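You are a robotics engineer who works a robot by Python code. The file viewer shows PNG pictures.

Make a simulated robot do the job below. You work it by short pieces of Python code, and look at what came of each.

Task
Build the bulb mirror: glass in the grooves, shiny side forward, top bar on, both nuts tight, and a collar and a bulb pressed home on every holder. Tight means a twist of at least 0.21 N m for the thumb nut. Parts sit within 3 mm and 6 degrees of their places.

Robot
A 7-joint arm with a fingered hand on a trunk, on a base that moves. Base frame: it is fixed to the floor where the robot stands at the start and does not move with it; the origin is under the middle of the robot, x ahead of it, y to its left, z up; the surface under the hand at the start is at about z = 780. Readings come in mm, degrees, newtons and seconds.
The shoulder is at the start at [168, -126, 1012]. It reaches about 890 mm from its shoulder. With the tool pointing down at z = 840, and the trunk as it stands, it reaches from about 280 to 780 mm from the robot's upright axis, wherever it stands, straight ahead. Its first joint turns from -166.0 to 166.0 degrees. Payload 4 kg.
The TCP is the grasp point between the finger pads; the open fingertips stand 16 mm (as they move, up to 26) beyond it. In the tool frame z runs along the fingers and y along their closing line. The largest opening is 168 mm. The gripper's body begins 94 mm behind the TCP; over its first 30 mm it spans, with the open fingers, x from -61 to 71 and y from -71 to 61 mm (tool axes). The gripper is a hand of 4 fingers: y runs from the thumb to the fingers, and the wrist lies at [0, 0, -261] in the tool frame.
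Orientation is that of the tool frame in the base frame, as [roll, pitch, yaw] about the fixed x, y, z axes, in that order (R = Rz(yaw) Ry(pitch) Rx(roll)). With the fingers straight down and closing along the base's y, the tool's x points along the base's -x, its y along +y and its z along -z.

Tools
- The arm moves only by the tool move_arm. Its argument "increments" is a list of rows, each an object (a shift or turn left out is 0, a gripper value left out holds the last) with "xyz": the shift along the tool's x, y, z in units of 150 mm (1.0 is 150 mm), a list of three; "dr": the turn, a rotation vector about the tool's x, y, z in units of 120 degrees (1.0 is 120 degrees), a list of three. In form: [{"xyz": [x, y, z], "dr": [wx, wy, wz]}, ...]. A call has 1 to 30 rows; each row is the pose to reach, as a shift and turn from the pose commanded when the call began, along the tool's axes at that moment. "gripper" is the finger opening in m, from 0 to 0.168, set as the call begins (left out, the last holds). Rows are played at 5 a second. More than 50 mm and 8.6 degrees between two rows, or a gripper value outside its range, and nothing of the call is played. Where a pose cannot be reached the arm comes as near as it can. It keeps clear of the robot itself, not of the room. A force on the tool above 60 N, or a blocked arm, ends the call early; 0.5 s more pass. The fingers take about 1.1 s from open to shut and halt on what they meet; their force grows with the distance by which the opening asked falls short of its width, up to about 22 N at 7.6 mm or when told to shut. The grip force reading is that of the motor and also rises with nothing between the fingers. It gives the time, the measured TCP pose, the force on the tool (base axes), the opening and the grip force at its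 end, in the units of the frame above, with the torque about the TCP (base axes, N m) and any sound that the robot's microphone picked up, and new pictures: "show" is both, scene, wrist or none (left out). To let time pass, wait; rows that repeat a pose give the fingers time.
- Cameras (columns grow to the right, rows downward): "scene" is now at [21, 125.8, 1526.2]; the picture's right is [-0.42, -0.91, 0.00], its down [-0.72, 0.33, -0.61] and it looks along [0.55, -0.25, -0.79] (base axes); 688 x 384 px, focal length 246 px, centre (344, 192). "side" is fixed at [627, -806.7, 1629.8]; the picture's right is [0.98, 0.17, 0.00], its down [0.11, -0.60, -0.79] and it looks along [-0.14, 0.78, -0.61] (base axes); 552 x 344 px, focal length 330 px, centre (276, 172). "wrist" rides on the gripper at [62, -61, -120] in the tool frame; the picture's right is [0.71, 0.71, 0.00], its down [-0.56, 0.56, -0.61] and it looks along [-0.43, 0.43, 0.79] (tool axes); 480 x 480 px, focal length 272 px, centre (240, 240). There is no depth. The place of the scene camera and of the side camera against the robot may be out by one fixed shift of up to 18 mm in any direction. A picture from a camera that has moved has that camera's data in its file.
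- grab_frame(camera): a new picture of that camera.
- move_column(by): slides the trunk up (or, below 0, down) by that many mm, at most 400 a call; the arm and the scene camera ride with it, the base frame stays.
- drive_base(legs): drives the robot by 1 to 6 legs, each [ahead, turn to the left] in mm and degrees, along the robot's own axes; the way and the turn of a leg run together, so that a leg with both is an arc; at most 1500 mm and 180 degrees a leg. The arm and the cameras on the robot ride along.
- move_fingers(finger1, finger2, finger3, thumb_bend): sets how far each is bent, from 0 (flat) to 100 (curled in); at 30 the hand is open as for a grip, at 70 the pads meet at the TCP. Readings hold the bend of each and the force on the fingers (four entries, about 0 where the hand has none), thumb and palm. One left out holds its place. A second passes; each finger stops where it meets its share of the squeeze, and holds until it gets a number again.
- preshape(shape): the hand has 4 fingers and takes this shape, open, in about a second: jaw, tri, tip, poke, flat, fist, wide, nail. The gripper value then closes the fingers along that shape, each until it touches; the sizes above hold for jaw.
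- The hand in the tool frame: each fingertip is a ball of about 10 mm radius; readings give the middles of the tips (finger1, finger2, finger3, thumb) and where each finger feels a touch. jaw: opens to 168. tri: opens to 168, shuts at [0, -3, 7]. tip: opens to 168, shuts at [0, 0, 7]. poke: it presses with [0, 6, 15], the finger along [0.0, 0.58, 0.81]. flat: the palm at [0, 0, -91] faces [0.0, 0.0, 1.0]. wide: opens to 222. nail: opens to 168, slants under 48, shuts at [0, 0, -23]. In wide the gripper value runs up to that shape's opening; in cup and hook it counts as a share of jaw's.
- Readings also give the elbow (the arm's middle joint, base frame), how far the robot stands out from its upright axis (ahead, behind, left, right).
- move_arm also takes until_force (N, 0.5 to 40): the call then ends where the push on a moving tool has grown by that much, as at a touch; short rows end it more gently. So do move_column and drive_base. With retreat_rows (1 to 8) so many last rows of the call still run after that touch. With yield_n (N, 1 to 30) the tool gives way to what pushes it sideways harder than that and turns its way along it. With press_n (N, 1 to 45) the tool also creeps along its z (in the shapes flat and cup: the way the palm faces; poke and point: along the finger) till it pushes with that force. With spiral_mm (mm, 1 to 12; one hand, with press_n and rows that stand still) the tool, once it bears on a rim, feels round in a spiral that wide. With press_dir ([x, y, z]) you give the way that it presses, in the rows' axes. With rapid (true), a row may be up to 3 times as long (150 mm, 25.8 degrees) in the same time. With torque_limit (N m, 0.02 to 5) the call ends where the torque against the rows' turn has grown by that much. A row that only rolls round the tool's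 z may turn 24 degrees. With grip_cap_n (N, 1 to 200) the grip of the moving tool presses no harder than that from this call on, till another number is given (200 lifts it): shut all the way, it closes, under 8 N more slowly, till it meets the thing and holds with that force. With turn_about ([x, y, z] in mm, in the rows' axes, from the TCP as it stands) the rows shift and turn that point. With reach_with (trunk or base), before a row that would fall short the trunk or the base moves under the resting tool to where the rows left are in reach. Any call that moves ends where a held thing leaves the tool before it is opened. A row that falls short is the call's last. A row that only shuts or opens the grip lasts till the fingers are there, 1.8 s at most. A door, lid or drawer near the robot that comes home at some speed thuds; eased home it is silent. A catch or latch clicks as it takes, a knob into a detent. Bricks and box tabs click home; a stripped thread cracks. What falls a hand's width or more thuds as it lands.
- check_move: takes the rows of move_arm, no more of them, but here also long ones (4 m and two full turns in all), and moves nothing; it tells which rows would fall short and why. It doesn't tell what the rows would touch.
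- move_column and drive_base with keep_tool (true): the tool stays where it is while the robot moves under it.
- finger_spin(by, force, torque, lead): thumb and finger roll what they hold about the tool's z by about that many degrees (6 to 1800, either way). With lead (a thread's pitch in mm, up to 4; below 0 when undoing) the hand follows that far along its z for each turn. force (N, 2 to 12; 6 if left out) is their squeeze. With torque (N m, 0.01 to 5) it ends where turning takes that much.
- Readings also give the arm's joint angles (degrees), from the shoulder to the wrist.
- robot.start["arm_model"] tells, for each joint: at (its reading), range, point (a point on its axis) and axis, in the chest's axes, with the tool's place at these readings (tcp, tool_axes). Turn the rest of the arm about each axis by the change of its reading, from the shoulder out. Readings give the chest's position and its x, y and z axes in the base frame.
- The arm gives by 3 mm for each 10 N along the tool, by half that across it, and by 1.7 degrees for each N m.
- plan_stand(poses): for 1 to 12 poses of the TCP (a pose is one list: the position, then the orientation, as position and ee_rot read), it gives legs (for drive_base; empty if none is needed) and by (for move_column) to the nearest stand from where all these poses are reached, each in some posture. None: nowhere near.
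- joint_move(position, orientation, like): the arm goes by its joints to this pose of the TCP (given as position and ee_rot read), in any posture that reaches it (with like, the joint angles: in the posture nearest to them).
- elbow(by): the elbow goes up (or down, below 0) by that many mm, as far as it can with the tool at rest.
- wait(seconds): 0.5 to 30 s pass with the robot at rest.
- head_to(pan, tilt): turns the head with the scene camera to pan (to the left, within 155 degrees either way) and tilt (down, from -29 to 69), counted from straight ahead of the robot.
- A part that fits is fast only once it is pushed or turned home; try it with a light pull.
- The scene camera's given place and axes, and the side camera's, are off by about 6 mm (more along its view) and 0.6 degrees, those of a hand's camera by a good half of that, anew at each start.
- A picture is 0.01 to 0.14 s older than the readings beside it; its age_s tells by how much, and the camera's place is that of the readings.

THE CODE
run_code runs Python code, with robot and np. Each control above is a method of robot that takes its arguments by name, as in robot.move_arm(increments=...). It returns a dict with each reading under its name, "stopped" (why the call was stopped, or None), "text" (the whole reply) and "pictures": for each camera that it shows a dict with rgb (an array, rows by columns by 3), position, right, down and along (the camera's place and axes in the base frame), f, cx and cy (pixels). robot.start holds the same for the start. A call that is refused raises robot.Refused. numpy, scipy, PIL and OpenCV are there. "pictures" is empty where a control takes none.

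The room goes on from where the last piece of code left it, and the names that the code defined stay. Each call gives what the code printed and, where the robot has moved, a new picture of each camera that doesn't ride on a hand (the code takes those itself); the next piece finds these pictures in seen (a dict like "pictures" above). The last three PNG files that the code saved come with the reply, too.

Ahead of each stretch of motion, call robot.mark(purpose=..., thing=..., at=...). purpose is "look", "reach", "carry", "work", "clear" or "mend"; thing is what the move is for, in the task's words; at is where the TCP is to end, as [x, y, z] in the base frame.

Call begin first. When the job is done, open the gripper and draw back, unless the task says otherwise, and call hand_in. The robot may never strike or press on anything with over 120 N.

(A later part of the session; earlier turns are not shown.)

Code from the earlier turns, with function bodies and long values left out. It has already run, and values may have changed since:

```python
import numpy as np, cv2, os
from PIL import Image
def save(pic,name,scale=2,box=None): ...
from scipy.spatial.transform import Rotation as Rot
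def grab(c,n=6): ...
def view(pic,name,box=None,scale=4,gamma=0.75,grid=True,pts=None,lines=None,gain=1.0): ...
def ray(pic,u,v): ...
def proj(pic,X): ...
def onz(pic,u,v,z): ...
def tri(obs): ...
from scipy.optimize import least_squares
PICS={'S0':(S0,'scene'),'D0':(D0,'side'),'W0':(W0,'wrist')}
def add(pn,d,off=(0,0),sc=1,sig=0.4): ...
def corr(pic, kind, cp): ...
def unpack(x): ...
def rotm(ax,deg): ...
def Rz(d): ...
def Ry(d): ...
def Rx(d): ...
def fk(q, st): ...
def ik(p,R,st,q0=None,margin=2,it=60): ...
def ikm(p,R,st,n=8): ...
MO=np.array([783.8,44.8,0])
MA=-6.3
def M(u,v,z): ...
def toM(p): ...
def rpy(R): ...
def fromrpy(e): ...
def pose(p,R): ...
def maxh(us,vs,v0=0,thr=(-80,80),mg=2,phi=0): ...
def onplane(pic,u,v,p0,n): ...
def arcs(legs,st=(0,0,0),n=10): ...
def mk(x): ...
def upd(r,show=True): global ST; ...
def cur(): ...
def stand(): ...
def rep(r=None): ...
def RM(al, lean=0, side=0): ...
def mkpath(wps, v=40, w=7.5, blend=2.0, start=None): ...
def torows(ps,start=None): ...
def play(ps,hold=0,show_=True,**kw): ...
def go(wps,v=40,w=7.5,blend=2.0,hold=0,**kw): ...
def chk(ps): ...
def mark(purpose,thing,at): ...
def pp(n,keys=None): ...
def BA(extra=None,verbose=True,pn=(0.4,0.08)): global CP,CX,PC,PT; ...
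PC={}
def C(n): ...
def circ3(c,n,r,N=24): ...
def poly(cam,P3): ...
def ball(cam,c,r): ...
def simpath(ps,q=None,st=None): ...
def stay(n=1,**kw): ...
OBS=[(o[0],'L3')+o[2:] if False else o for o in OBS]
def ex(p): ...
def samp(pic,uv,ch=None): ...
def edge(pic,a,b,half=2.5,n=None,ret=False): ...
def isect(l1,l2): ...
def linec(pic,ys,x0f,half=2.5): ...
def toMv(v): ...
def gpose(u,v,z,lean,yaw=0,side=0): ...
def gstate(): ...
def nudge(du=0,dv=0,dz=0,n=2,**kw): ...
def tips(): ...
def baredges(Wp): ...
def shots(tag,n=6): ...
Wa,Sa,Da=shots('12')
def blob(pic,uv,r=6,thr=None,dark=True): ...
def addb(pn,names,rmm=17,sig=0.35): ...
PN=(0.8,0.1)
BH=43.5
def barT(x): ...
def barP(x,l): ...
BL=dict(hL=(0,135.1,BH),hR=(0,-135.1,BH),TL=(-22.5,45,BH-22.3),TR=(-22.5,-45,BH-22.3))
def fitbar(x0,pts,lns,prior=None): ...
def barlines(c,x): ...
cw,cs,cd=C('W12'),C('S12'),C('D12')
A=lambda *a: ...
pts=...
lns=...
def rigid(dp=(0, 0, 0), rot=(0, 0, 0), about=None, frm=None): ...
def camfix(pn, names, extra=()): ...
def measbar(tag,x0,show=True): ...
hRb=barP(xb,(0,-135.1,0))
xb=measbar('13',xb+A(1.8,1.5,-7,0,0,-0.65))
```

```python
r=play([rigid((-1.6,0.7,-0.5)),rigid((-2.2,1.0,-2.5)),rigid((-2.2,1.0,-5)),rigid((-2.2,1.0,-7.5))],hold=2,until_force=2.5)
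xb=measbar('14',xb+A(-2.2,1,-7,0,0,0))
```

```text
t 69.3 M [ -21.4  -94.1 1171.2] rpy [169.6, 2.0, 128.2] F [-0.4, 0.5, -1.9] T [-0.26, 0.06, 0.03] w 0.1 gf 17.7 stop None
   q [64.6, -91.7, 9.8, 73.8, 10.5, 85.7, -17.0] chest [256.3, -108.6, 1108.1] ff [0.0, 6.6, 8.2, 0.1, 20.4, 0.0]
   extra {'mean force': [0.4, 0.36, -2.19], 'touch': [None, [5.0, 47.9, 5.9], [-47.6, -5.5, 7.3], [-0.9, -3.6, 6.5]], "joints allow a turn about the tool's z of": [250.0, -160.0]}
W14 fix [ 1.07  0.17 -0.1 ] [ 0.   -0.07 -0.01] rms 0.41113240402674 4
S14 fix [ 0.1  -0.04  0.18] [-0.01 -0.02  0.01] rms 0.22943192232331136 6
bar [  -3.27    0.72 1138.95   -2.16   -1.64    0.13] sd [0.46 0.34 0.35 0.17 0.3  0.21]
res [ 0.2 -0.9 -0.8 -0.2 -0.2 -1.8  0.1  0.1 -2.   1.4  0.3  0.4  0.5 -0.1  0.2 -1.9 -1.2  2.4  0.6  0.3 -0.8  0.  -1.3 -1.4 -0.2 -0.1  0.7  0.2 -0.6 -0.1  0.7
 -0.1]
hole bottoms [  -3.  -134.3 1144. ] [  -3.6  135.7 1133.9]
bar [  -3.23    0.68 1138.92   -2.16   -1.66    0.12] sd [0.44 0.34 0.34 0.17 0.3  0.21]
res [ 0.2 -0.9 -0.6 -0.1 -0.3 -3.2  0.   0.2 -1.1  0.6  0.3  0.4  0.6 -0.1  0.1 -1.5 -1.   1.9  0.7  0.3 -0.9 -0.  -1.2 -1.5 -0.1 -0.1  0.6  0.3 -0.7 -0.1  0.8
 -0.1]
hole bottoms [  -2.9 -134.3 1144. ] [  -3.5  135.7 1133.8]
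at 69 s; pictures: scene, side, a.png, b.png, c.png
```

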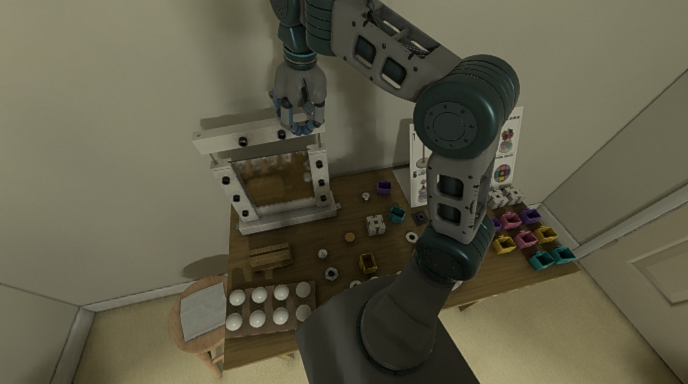

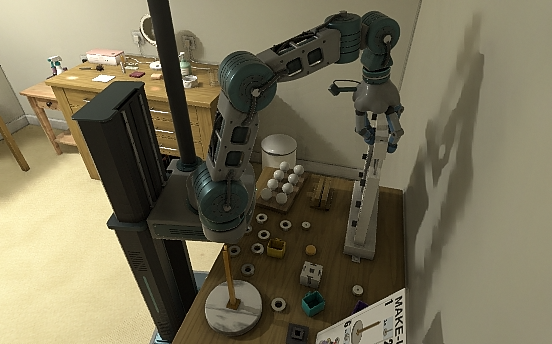

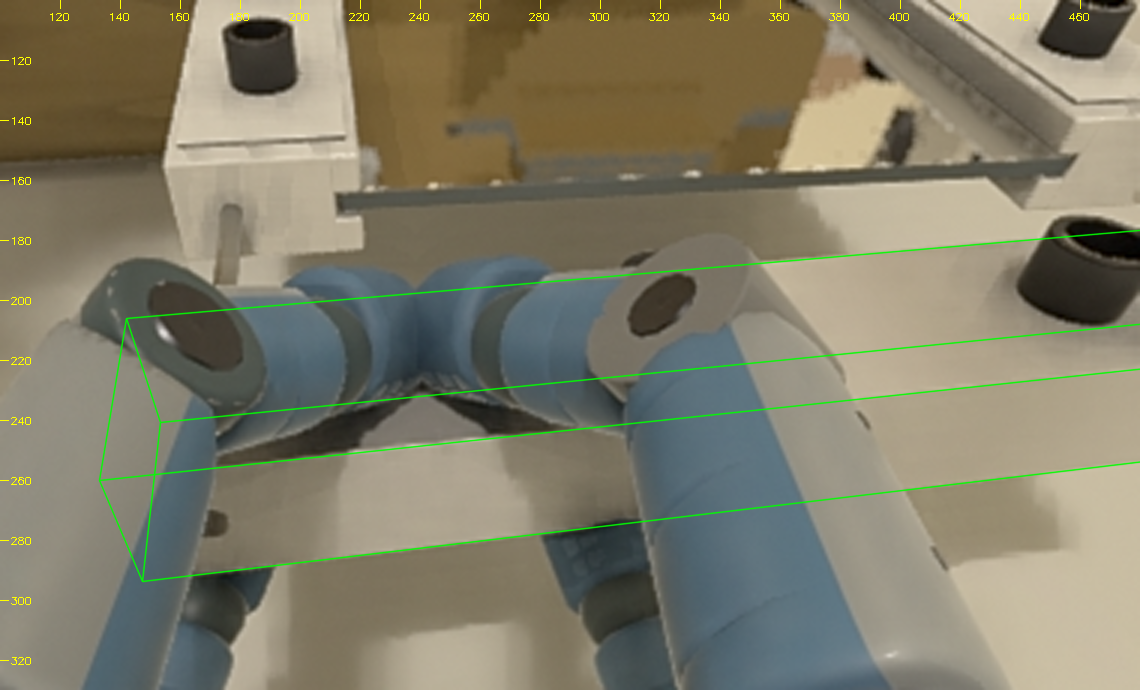

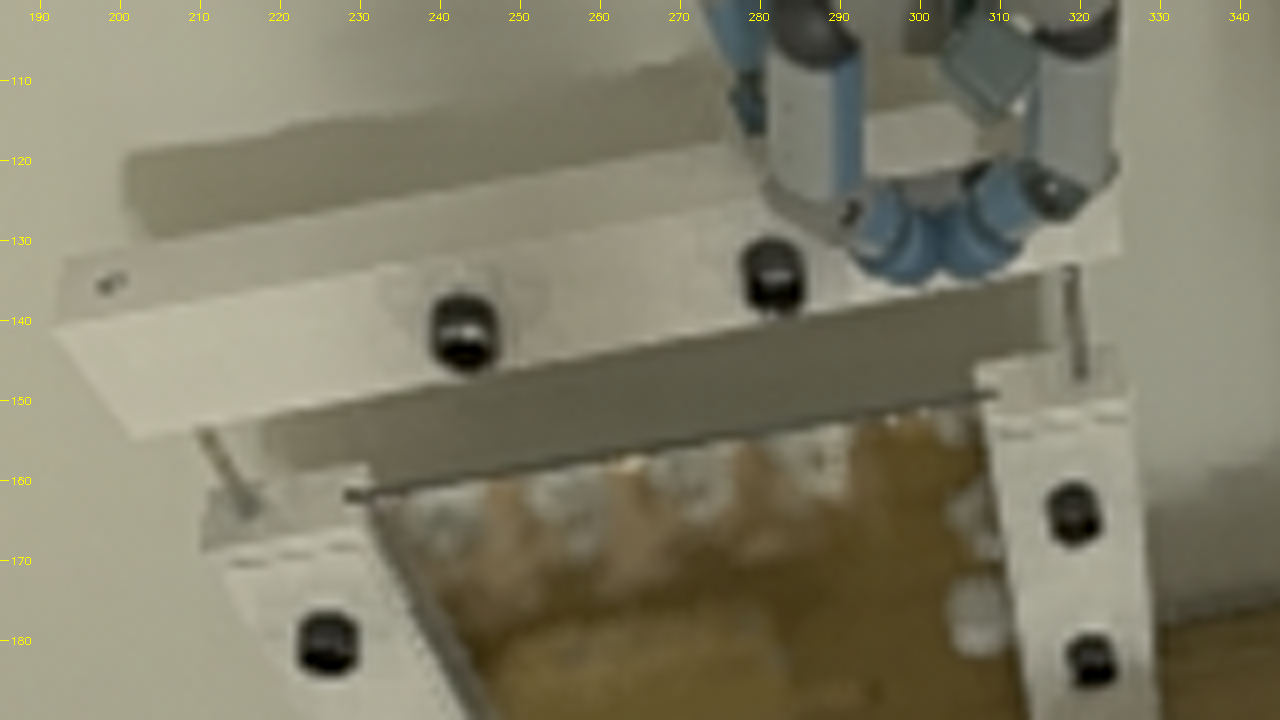

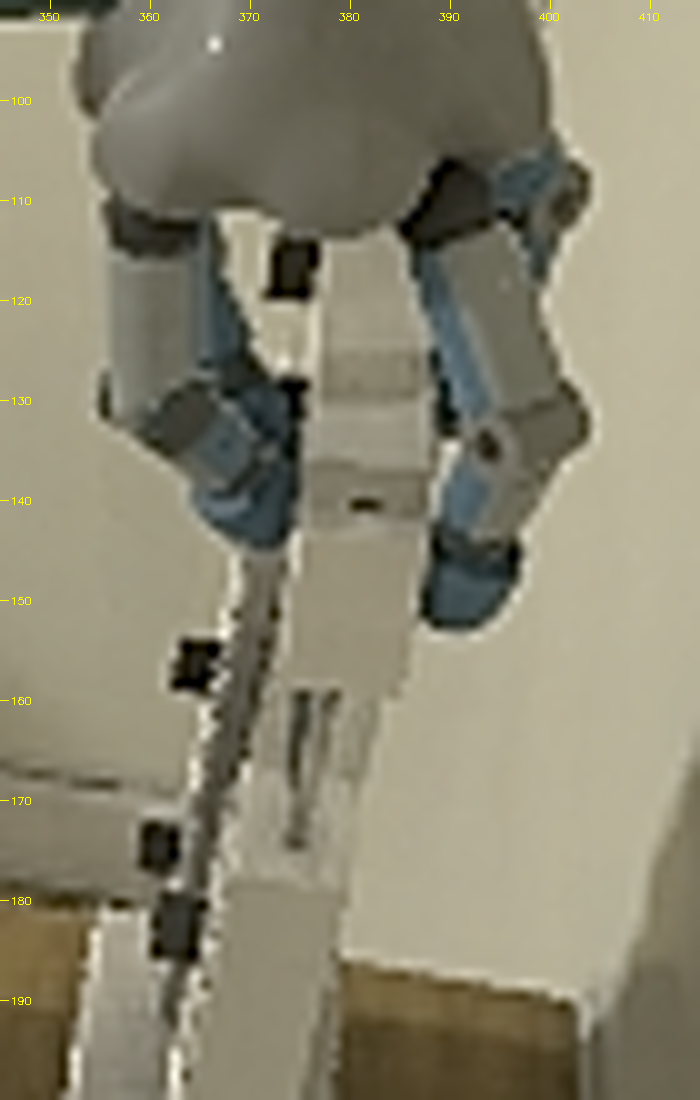

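```python
hRb=barP(xb,(0,-135.1,0)); hLb=barP(xb,(0,135.1,0))
wp=[rigid((0,0.8,-4),(0,0,0),hRb)+(2,),rigid((0,0.9,-12),(0.3,0.2,0),hRb)+(3,),rigid((0,0.9,-30),(1.2,0.9,0),hRb)+(5,)]
ps=mkpath(wp,blend=1); chk(ps)
r=play(ps,until_force=4)
xb=measbar('15',xb+A(0,1,-27,1.2,0.9,0) if not r['stopped'] else xb+A(0,1,toM(cur()[0])[2]-1171.2,0,0,0))
```

```text
every row is in reach
fingertips at the last pose, as now bent (base frame): [[747.0, -36.0, 1138.0], [795.0, -12.0, 1146.0], [787.0, -86.0, 1137.0], [747.0, -50.0, 1136.0]]
t 71.6 M [ -21.6  -91.3 1157.7] rpy [169.6, 0.9, 128.0] F [1.2, -1.5, -1.7] T [-0.23, 0.05, 0.0] w 0.1 gf 17.1 stop stopped in row 9: the force on the tool changed by as much as was asked; the commanded pose now lies on the row's line, as far along as the tool got
   q [68.4, -91.3, 11.8, 74.1, -8.2, 83.6, -2.1] chest [256.2, -108.9, 1108.1] ff [0.0, 6.7, 8.0, 0.0, 19.2, 0.0]
   extra {'touch': [None, [5.2, 47.6, 6.0], [-47.9, -5.0, 6.8], [-0.8, -3.8, 6.6]], "joints allow a turn about the tool's z of": [180.0, -230.0], 'stopped in row 9': "the force on the tool changed by as much as was asked; the commanded pose now lies on the row's line, as far along as the tool got"}
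W15 fix [ 0.07 -0.01 -0.53] [-0.03  0.01  0.02] rms 0.2611082421765269 3
S15 fix [ 0.09 -0.03  0.25] [-0.01 -0.03  0.01] rms 0.24191636678691322 6
bar [  -4.49    2.11 1124.14   -2.11   -1.44    0.17] sd [0.46 0.35 0.37 0.18 0.33 0.22]
res [ 0.7 -0.2 -0.4  0.3 -0.3 -1.7  0.3 -0.1 -0.6 -1.4 -0.1 -0.4  1.   0.5 10.6 -4.2  0.   1.   0.5 -2.2 -1.   0.2 -0.7 -1.3  0.4  0.   0.4 -0.3  0.2 -1.4 -0.1
  1. ]
hole bottoms [  -4.1 -132.9 1129.1] [  -4.9  137.1 1119.2]
bar [  -4.56    2.1  1124.35   -1.95   -1.95    0.2 ] sd [0.46 0.34 0.37 0.18 0.33 0.22]
res [ 0.5 -0.4 -0.3  0.4 -0.5 -3.5 -0.2  0.2 -2.2  0.4  0.2  0.1  0.8 -0.   0.2 -1.4 -0.6  1.6  1.7 -1.4 -1.1  0.2 -1.1 -1.2  0.2  0.1  0.   0.4 -0.  -0.6  0.1
  0.8]
hole bottoms [  -4.1 -132.9 1128.9] [  -5.   137.1 1119.8]
at 72 s; pictures: scene, side, a.png, b.png, c.png
```

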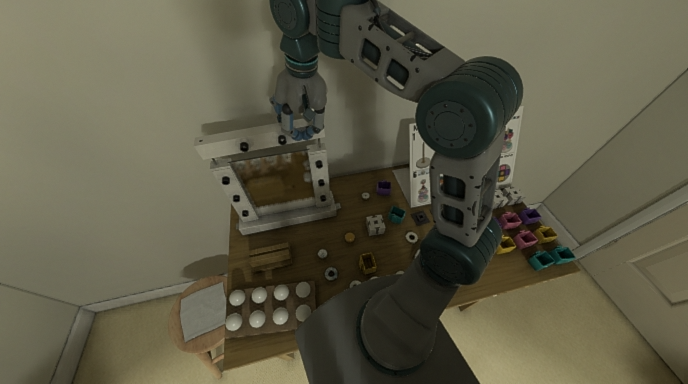

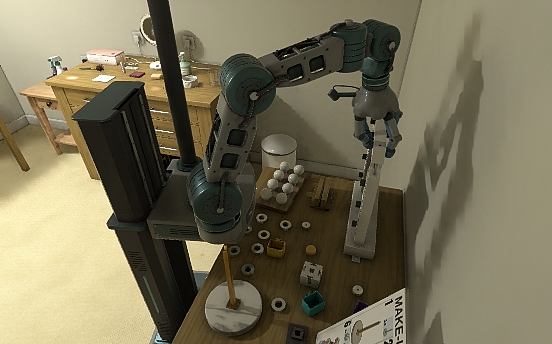

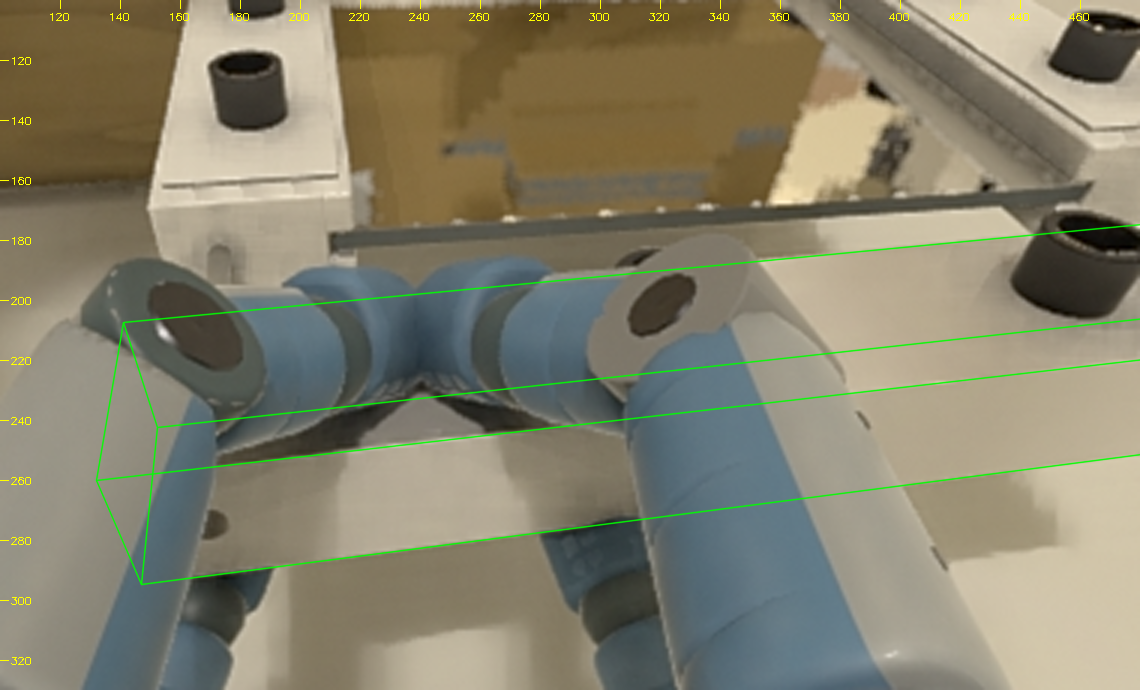

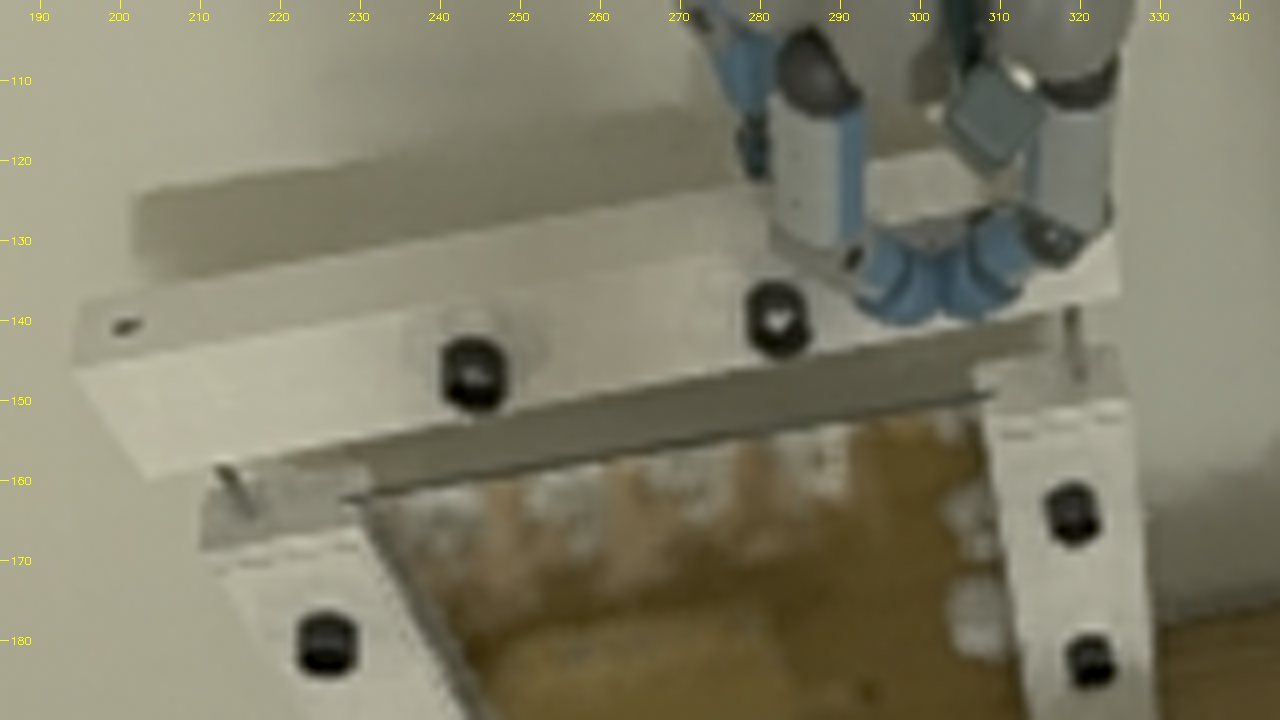

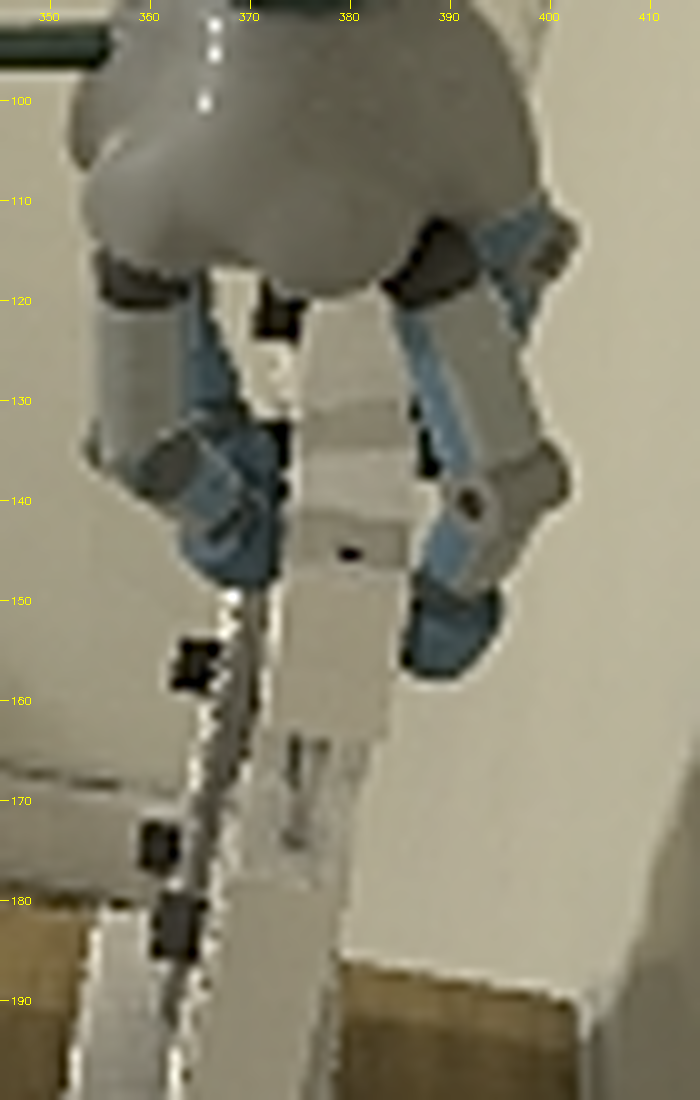

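```python
hRb=barP(xb,(0,-135.1,5))
wp=[rigid((1.2,-0.5,-3),(0.1,0.3,0),hRb)+(2,),rigid((1.4,-0.7,-22),(0.9,1.3,0),hRb)+(4,),rigid((1.4,-0.7,-38),(1.1,1.6,0),hRb)+(5,),rigid((1.4,-0.7,-50),(1.1,1.6,0),hRb)+(3,)]
ps=mkpath(wp,blend=1); chk(ps); z0=toM(cur()[0])[2]
r=play(ps,until_force=9)
dz=toM(cur()[0])[2]-z0
xb=measbar('16',xb+A(1.4,-0.7,dz+4,1.7,1.5,0))
```

```text
every row is in reach
fingertips at the last pose, as now bent (base frame): [[749.0, -36.0, 1102.0], [797.0, -13.0, 1110.0], [789.0, -86.0, 1099.0], [749.0, -50.0, 1099.0]]
t 75.3 M [ -18.6  -92.7 1115.1] rpy [169.3, -1.5, 127.8] F [-2.4, -2.4, -1.8] T [0.02, 0.12, -0.05] w 0.1 gf 18.0 stop stopped in row 15: the force on the tool changed by as much as was asked; the commanded pose now lies on the row's line, as far along as the tool got
   q [69.9, -89.7, 12.5, 81.8, -14.8, 75.0, 1.5] chest [256.0, -108.9, 1108.0] ff [0.0, 7.3, 8.0, 0.0, 21.8, 0.0]
   extra {'touch': [None, [5.1, 47.3, 6.0], [-47.9, -5.6, 7.1], [-2.5, -4.0, 6.6]], "joints allow a turn about the tool's z of": [170.0, -230.0], 'stopped in row 15': "the force on the tool changed by as much as was asked; the commanded pose now lies on the row's line, as far along as the tool got"}
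W16 fix [0.6  0.03 0.01] [-0.03 -0.02  0.03] rms 0.2599962644067145 3
S16 fix [ 0.09 -0.03  0.22] [-0.   -0.03  0.01] rms 0.22588529946326114 6
bar [  -3.46    2.7  1085.31    0.22   -0.29    0.41] sd [0.48 0.37 0.4  0.22 0.32 0.26]
res [ 0.3  2.8 -0.1  0.5  0.1 -0.8 -3.   2.5  5.4 -8.4  0.1  0.   0.5 -0.2 -0.  -0.9 -0.7  1.2  1.7 -1.3 -0.5 -0.2 -0.6 -0.7  0.   0.6  0.6 -0.1  0.4 -2.   0.8
  0.5]
hole bottoms [  -2.5 -132.4 1084.8] [  -4.4  137.8 1085.8]
bar [  -3.52    2.68 1085.38    0.23   -0.34    0.42] sd [0.46 0.36 0.39 0.22 0.31 0.25]
res [ 0.4  3.  -0.2  0.5  0.1 -0.8 -1.1  2.3  5.5 -8.1 -0.  -0.   0.4 -0.1  0.3 -1.1  0.1  0.1  1.8 -1.3 -0.3 -0.1 -0.7 -0.5  0.3  0.3  0.7  0.   0.2 -0.9  0.8
  0.4]
hole bottoms [  -2.5 -132.4 1084.9] [  -4.5  137.8 1085.9]
at 75 s; pictures: scene, side, a.png, b.png, c.png
```

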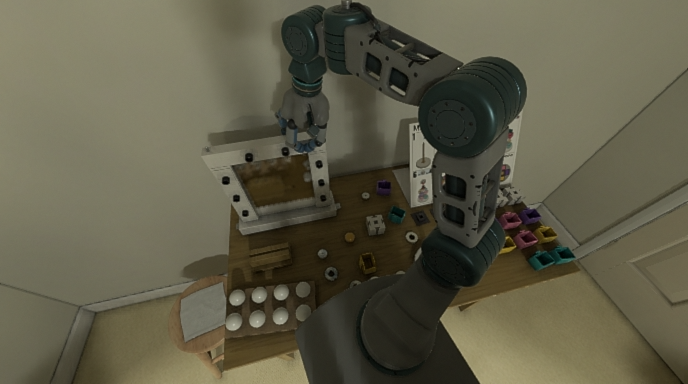

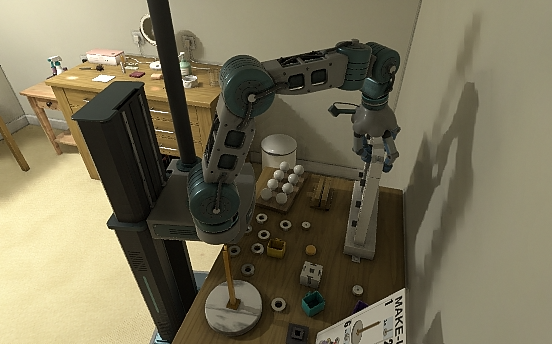

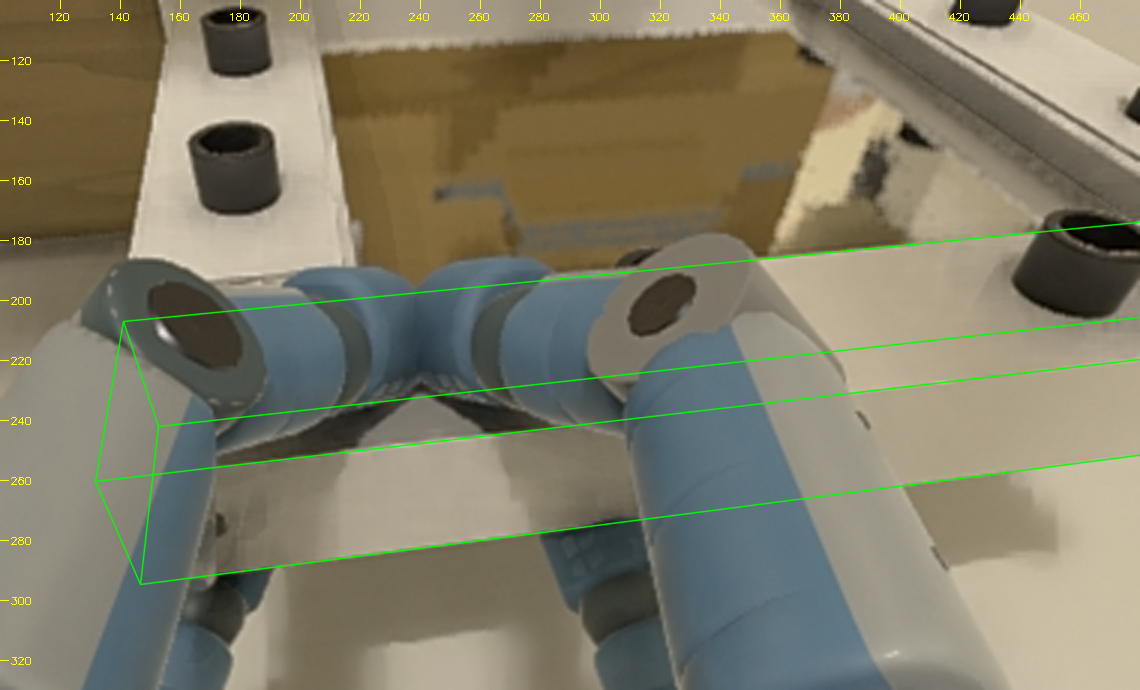

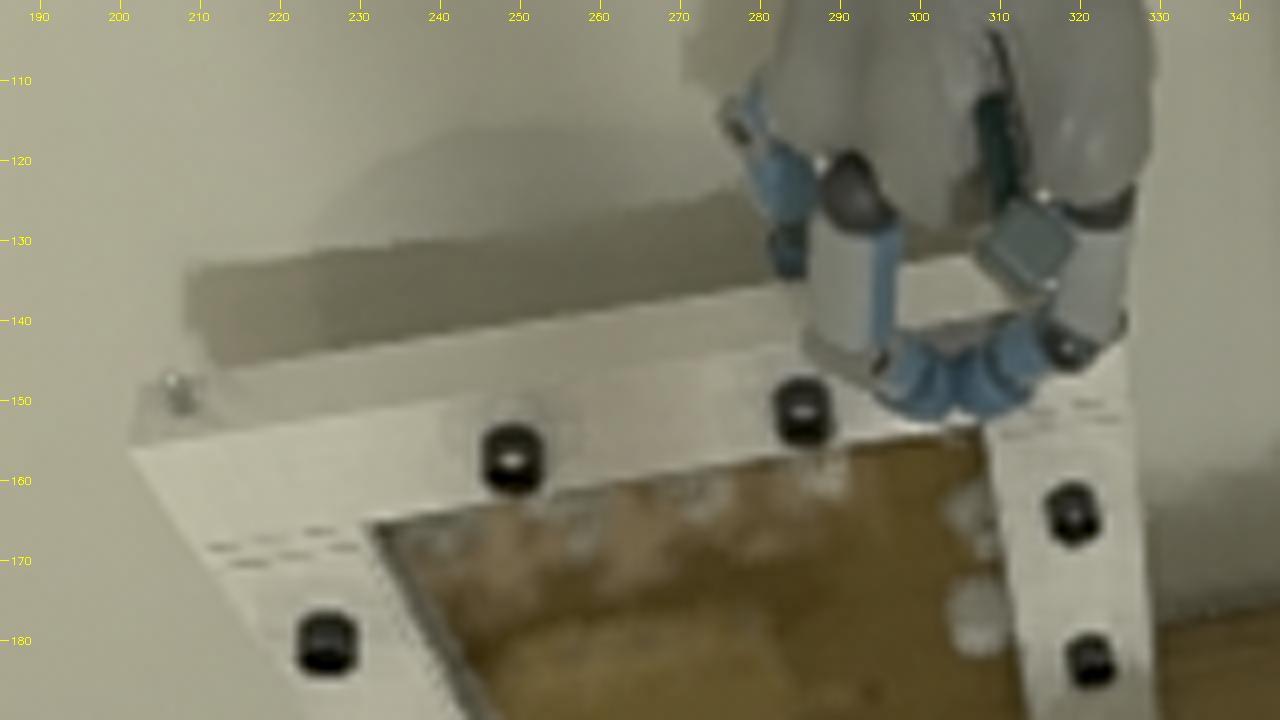

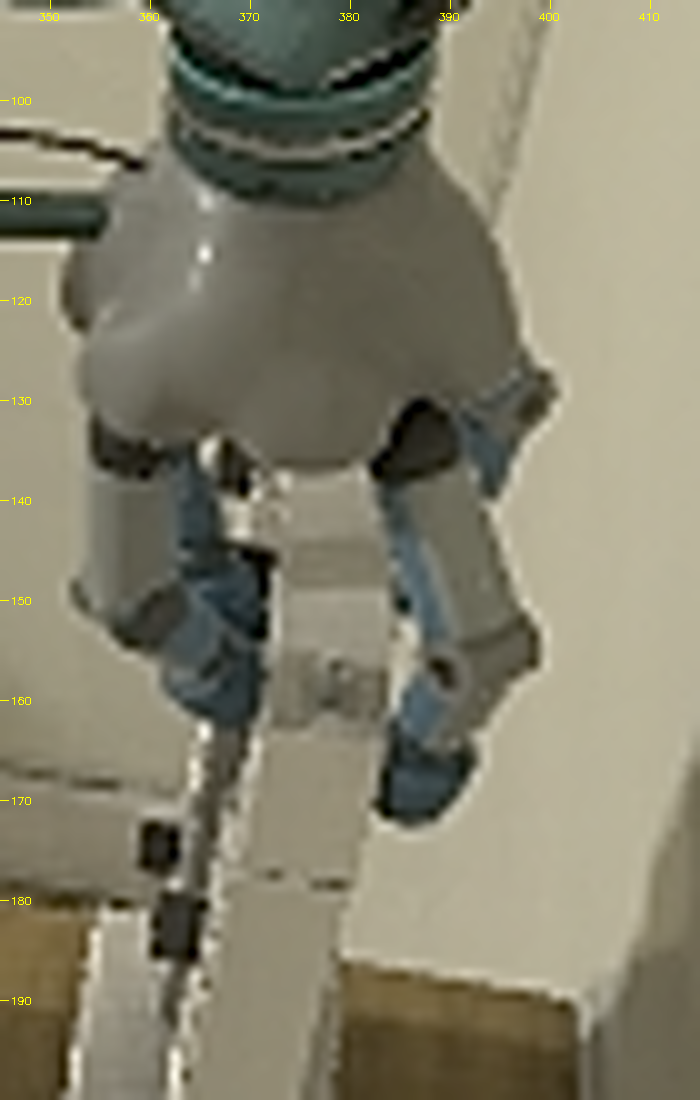

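```python
def topview(pn,z,u0,u1,v0,v1,name,sc=3,gain=1.3,marks=()):
    c=C(pn); pic=PICS[pn][0]
    vv,uu=np.meshgrid(np.arange(v1,v0,-1/sc),np.arange(u1,u0,-1/sc))
    X=MO+np.stack([uu,vv,np.full_like(uu,z)],-1)@Rz(MA).T; dd=X-c['position']; zz=dd@c['along']
    mx=(c['cx']+c['f']*(dd@c['right'])/zz-0.5).astype(np.float32); my=(c['cy']+c['f']*(dd@c['down'])/zz-0.5).astype(np.float32)
    im=cv2.remap((np.clip(pic['rgb']*gain/255,0,1)**0.8*255).astype(np.uint8),mx,my,cv2.INTER_CUBIC)
    for u in range(int(np.ceil(u0/20))*20,int(u1),20): y=int((u1-u)*sc); cv2.line(im,(0,y),(8,y),(255,255,0)); cv2.putText(im,str(u),(10,y+4),0,0.35,(255,255,0))
    for v in range(int(np.ceil(v0/20))*20,int(v1),20): x=int((v1-v)*sc); cv2.line(im,(x,0),(x,8),(255,255,0)); cv2.putText(im,str(v),(x-14,20),0,0.35,(255,255,0))
    for u,v,r_ in marks: cv2.circle(im,(int((v1-v)*sc),int((u1-u)*sc)),int(r_*sc),(0,255,0),1,cv2.LINE_AA)
    Image.fromarray(im).save(name)
print('purple top corner',[ (toM(X),e) for X,e in [tri([(C('W1'),95+505/7,80+200/7),(C('W5'),168/2.7,30+222/2.7)])]])
topview('W1',818,-340,140,-480,-60,'a.png',2.6)
wps=[(M(-19,-95,1168),cur()[1],20),(M(-2,-190,1175),RM(205,3,1)),(M(11,-280,1100),RM(245)),(M(11.5,-287.5,990),RM(285)),(M(11.5,-287.5,850),RM(285))]
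ps=mkpath(wps,v=35,blend=2.5); print(len(ps)); chk(ps); sp=simpath(ps)
for (p_,R_),q in list(zip(ps,sp))[::2]+[(ps[-1],sp[-1])]:
    pts=fk(q[:7],stand())[2]; print(toM(p_),q,'sh',toM(pts[2])[:2],'el',toM(pts[3]))
```

```text
purple top corner [(array([  46.9, -345.4,  820.1]), [array([-0.1,  0. ]), array([-0. , -0.1])])]
24
would fall short: row 5, 6, 7, 8, 9 (row 5: the arm can't take that pose from this posture; short by 6.0 mm and 2.0 degrees; another posture of the arm reaches the last pose; with reach_with the robot looks for a place from which the rows are in reach)
fingertips at the last pose, as now bent (base frame): [[759.0, -255.0, 847.0], [723.0, -215.0, 844.0], [796.0, -203.0, 844.0], [772.0, -251.0, 845.0]]
[ -18.7  -92.9 1119.4] [ 69.5 -88.9  12.2  81.2 -16.3  75.9   2.8   0.1] sh [-361.8 -340.5] el [-283.7 -294.2 1356.7]
[ -18.7  -94.8 1148.3] [ 64.  -80.6  10.2  78.  -28.9  80.9  12.5   0.1] sh [-348.7 -331.5] el [-276.1 -293.3 1359.8]
[ -14.3 -121.4 1169.5] [ 26.9 -20.1   0.7  83.9 -83.   83.8  36.3   1.5] sh [-289.2 -244.4] el [-250.2 -241.4 1369.9]
[  -5.5 -170.9 1172.5] [ 56.2 -73.    5.6  78.   21.4  92.2 -58.5   0. ] sh [-331.7 -316.7] el [-277.4 -287.9 1365.6]
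[   1.  -211.  1157.5] [ 59.1 -67.7   5.8  80.8   7.4  90.9 -67.1   0.1] sh [-337.8 -322.5] el [-279.1 -301.4 1365.3]
[   5.8 -243.9 1130.1] [ 81.4 -87.6  20.4  66.9  10.4  91.5 -87.1   0.1] sh [-392.9 -355.4] el [-273.7 -318.1 1341.4]
[  10.  -273.1 1101. ] [  92.9  -94.5   28.9   60.1    5.8   90.9 -101.8    0.1] sh [-425.3 -363.4] el [-271.  -328.7 1320.4]
[  11.2 -282.5 1063.4] [  97.9  -97.1   32.1   62.5   -0.3   85.4 -112.7    0.1] sh [-439.6 -364.9] el [-272.5 -334.4 1311.2]
[  11.3 -285.2 1023.1] [ 101.1  -99.8   34.7   66.2   -0.1   79.  -128.1    0. ] sh [-448.9 -365.1] el [-272.5 -334.5 1303.1]
[  11.5 -287.2  975. ] [ 103.7 -102.    38.4   69.9   -0.    71.7 -139.2    0. ] sh [-456.5 -364.9] el [-268.  -333.6 1291.3]
[  11.5 -287.5  909. ] [ 105.8 -104.    44.5   72.9   -0.    62.6 -140.8    0. ] sh [-462.6 -364.6] el [-255.8 -330.9 1269.9]
[  11.5 -287.5  857.5] [ 106.4 -104.4   50.1   73.9   -0.    56.  -140.8    0. ] sh [-464.1 -364.4] el [-242.8 -328.6 1248.7]
[  11.5 -287.5  850. ] [ 106.4 -104.4   50.9   74.    -0.    55.1 -140.8    0.1] sh [-464.1 -364.4] el [-240.7 -328.2 1245.4]
at 75 s; pictures: scene, side, a.png
```

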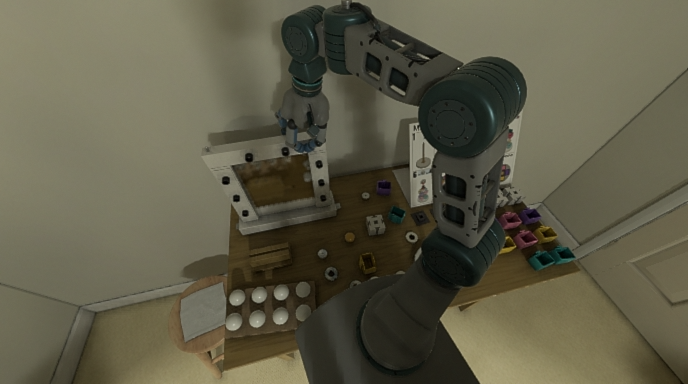

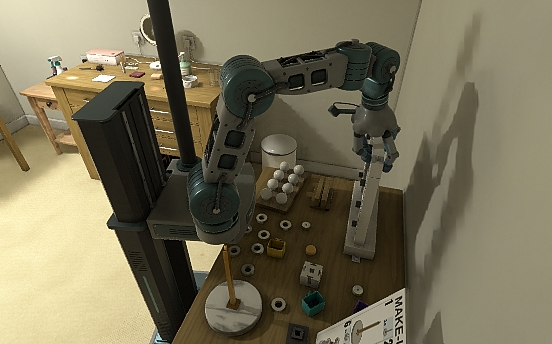

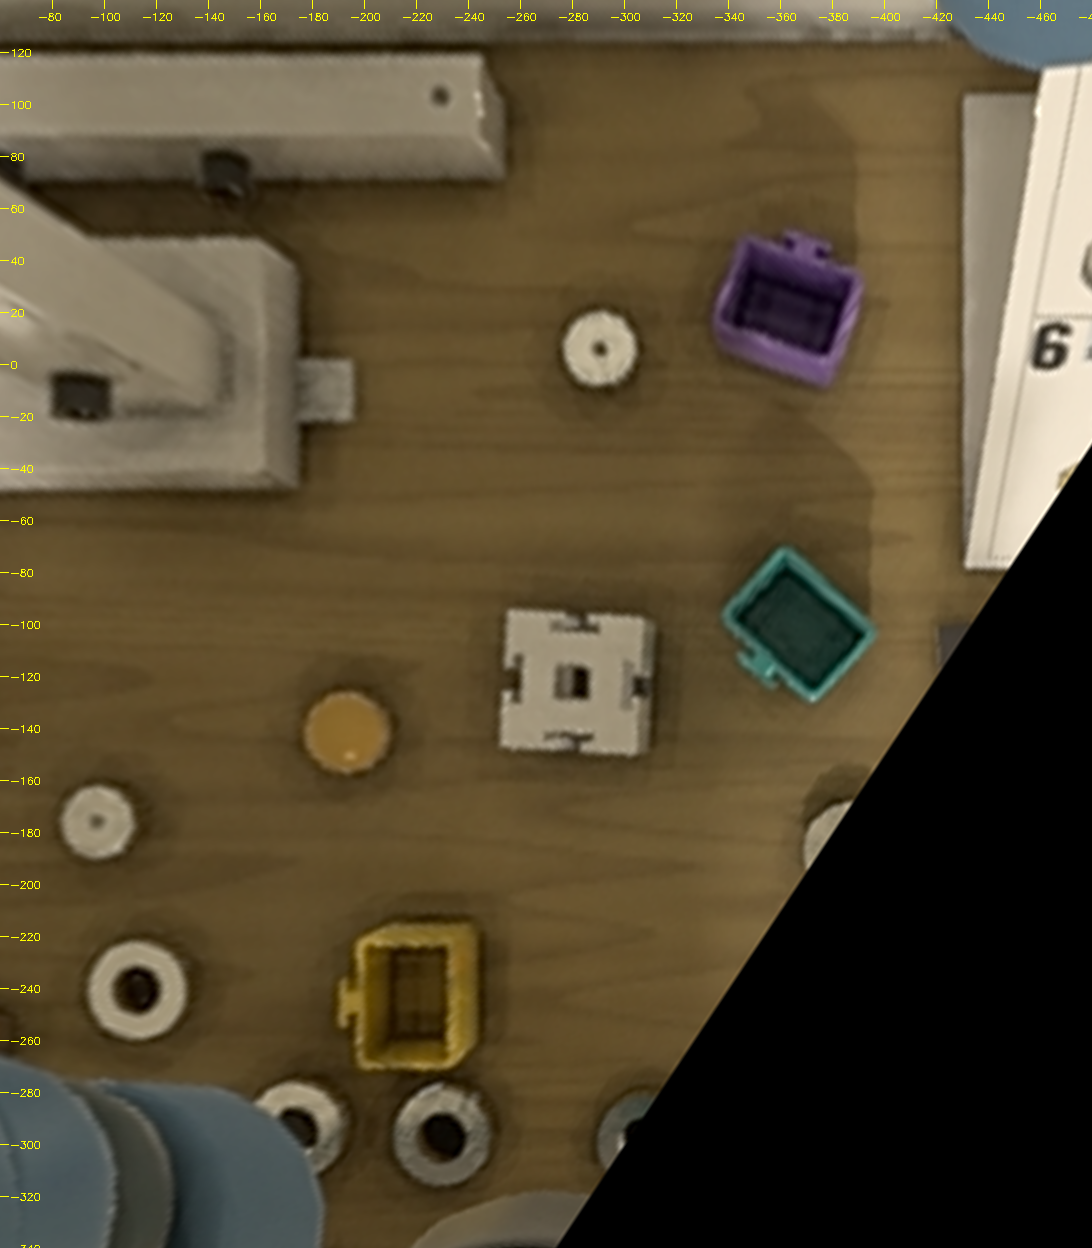

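```python
wps=[(M(-12,-95,1140),RM(180,3.5,3.5),10),(M(-8,-100,1168),RM(182),15),(M(-2,-190,1172),RM(205)),(M(11,-280,1100),RM(245)),(M(11.5,-287.5,990),RM(280)),(M(11.5,-287.5,850),RM(280))]
ps=mkpath(wps,v=35,blend=2); print(len(ps)); chk(ps); sp=simpath(ps)
for (p_,R_),q in list(zip(ps,sp))[::2]+[(ps[-1],sp[-1])]:
    pts=fk(q[:7],stand())[2]; print(toM(p_),q,'sh',toM(pts[2])[:2],'el',toM(pts[3]))
```

```text
24
every row is in reach
fingertips at the last pose, as now bent (base frame): [[758.0, -254.0, 847.0], [726.0, -212.0, 844.0], [800.0, -205.0, 844.0], [772.0, -251.0, 845.0]]
[ -18.   -92.9 1117.6] [ 69.1 -88.9  12.7  80.9 -15.5  76.4   2.1   0. ] sh [-361. -340.] el [-281.5 -292.5 1356. ]
[ -13.7  -94.5 1134. ] [ 63.1 -82.5  13.7  75.7 -19.3  84.2   5.    0.1] sh [-346.7 -329.9] el [-263.1 -280.5 1354.3]
[  -9.2  -99.9 1158.6] [ 38.3 -60.7   3.2  83.7  12.6  91.5 -25.9   0.1] sh [-301.2 -275. ] el [-259.  -247.  1367.9]
[  -5.3 -140.3 1169.8] [ 40.9 -55.    2.9  81.7  -0.3  95.3 -31.8   0.1] sh [-304.9 -281.7] el [-260.2 -260.5 1368.1]
[  -1.3 -192.7 1166.2] [ 47.6 -55.    2.8  82.6  -0.2  94.6 -53.3   0.1] sh [-315.5 -297.9] el [-269.3 -282.4 1368.3]
[   3.4 -227.7 1141.8] [ 53.4 -55.4   3.8  86.3  -4.5  89.9 -69.1   0. ] sh [-326.1 -310.8] el [-274.  -298.5 1367.3]
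[   8.2 -260.8 1115.3] [ 59.7 -58.8   6.3  88.6  -0.2  85.1 -91.    0.1] sh [-339.2 -323.7] el [-275.6 -312.2 1364.8]
[  11.1 -281.1 1080.3] [  63.9  -60.8    8.7   92.6   -0.1   78.7 -108.2    0. ] sh [-348.6 -331.4] el [-274.1 -320.9 1361.9]
[  11.3 -284.5 1034.2] [  66.8  -63.8   11.7   98.    -0.    70.3 -122.9    0. ] sh [-355.4 -336.3] el [-267.8 -323.9 1357.5]
[  11.5 -287.1  984.3] [  69.1  -66.    16.1  102.4   -0.    61.5 -135.3    0. ] sh [-360.9 -339.9] el [-254.8 -324.8 1350.1]
[  11.5 -287.5  918.1] [  70.1  -67.2   23.1  106.8   -0.    50.1 -136.8    0. ] sh [-363.5 -341.5] el [-228.8 -322.  1335.1]
[  11.5 -287.5  859. ] [  70.3  -67.4   31.   108.5   -0.    40.5 -136.8    0. ] sh [-363.8 -341.7] el [-199.7 -317.9 1314.4]
[  11.5 -287.5  850. ] [  70.3  -67.4   32.3  108.6   -0.    39.1 -136.8    0. ] sh [-363.8 -341.7] el [-194.9 -317.2 1310.4]
at 75 s; pictures: scene, side
```

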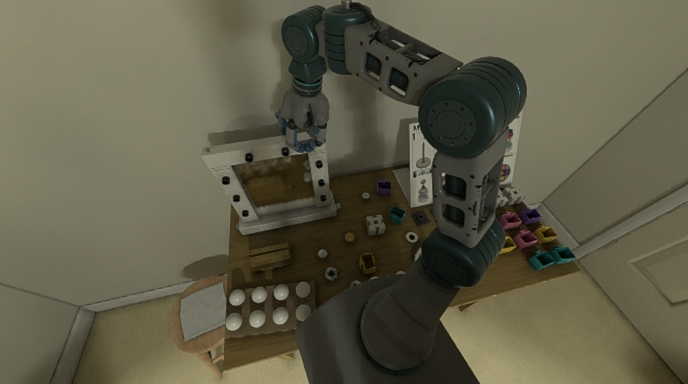

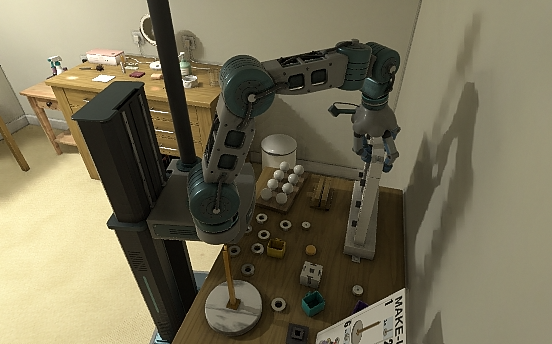

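```python
mark('clear','top bar',M(-8,-100,1168))
p,R=cur()
r=play([(p,R)]*3+ps[:6],gripper=0.112); print(r['fingertips'])
if not r['stopped']:
    mark('reach','thumb nut',M(11.5,-287.5,799))
    r=play(ps[6:],gripper=0.043,hold=1); print(r['fingertips'])
Wa,Sa,Da=shots('17')
view(Wa,'a.png',(90,40,390,300),4,gain=1.3,pts=pp('W17',['nB']))
view(Sa,'b.png',(185,120,345,240),8,gain=1.2)
```

```text
t 79.3 M [  -7.7 -114.3 1166. ] rpy [180.0, 0.6, 134.7] F [-0.9, 0.5, 0.1] T [-0.02, 0.03, 0.01] w 111.6 gf 0.1 stop None
   q [29.1, -42.4, -1.1, 87.1, -6.3, 93.8, -20.2] chest [256.0, -108.6, 1108.1] ff [0.0, 0.1, 0.0, 0.1, 0.0, 0.0]
   extra {"joints allow a turn about the tool's z of": [210.0, -160.0]}
[[65.7, 0.4, 7.6], [0.2, 65.6, 7.4], [-66.0, 0.3, 6.8], [0.5, -64.7, 6.4]]
t 83.4 M [  11.4 -289.   849.5] rpy [179.7, -0.2, -131.1] F [0.3, 0.7, -0.6] T [0.01, -0.01, -0.04] w 43.1 gf 0.0 stop None
   q [59.3, -53.8, 28.4, 116.0, 0.1, 35.9, -139.5] chest [256.1, -108.7, 1108.1] ff [0.0, 0.0, 0.1, 0.0, 0.1, 0.1]
   extra {"joints allow a turn about the tool's z of": [330.0, -30.0]}
[[30.7, -0.1, 5.6], [0.4, 31.0, 7.0], [-30.4, -0.3, 6.4], [0.5, -30.1, 7.1]]
at 83 s; pictures: scene, side, a.png, b.png
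```

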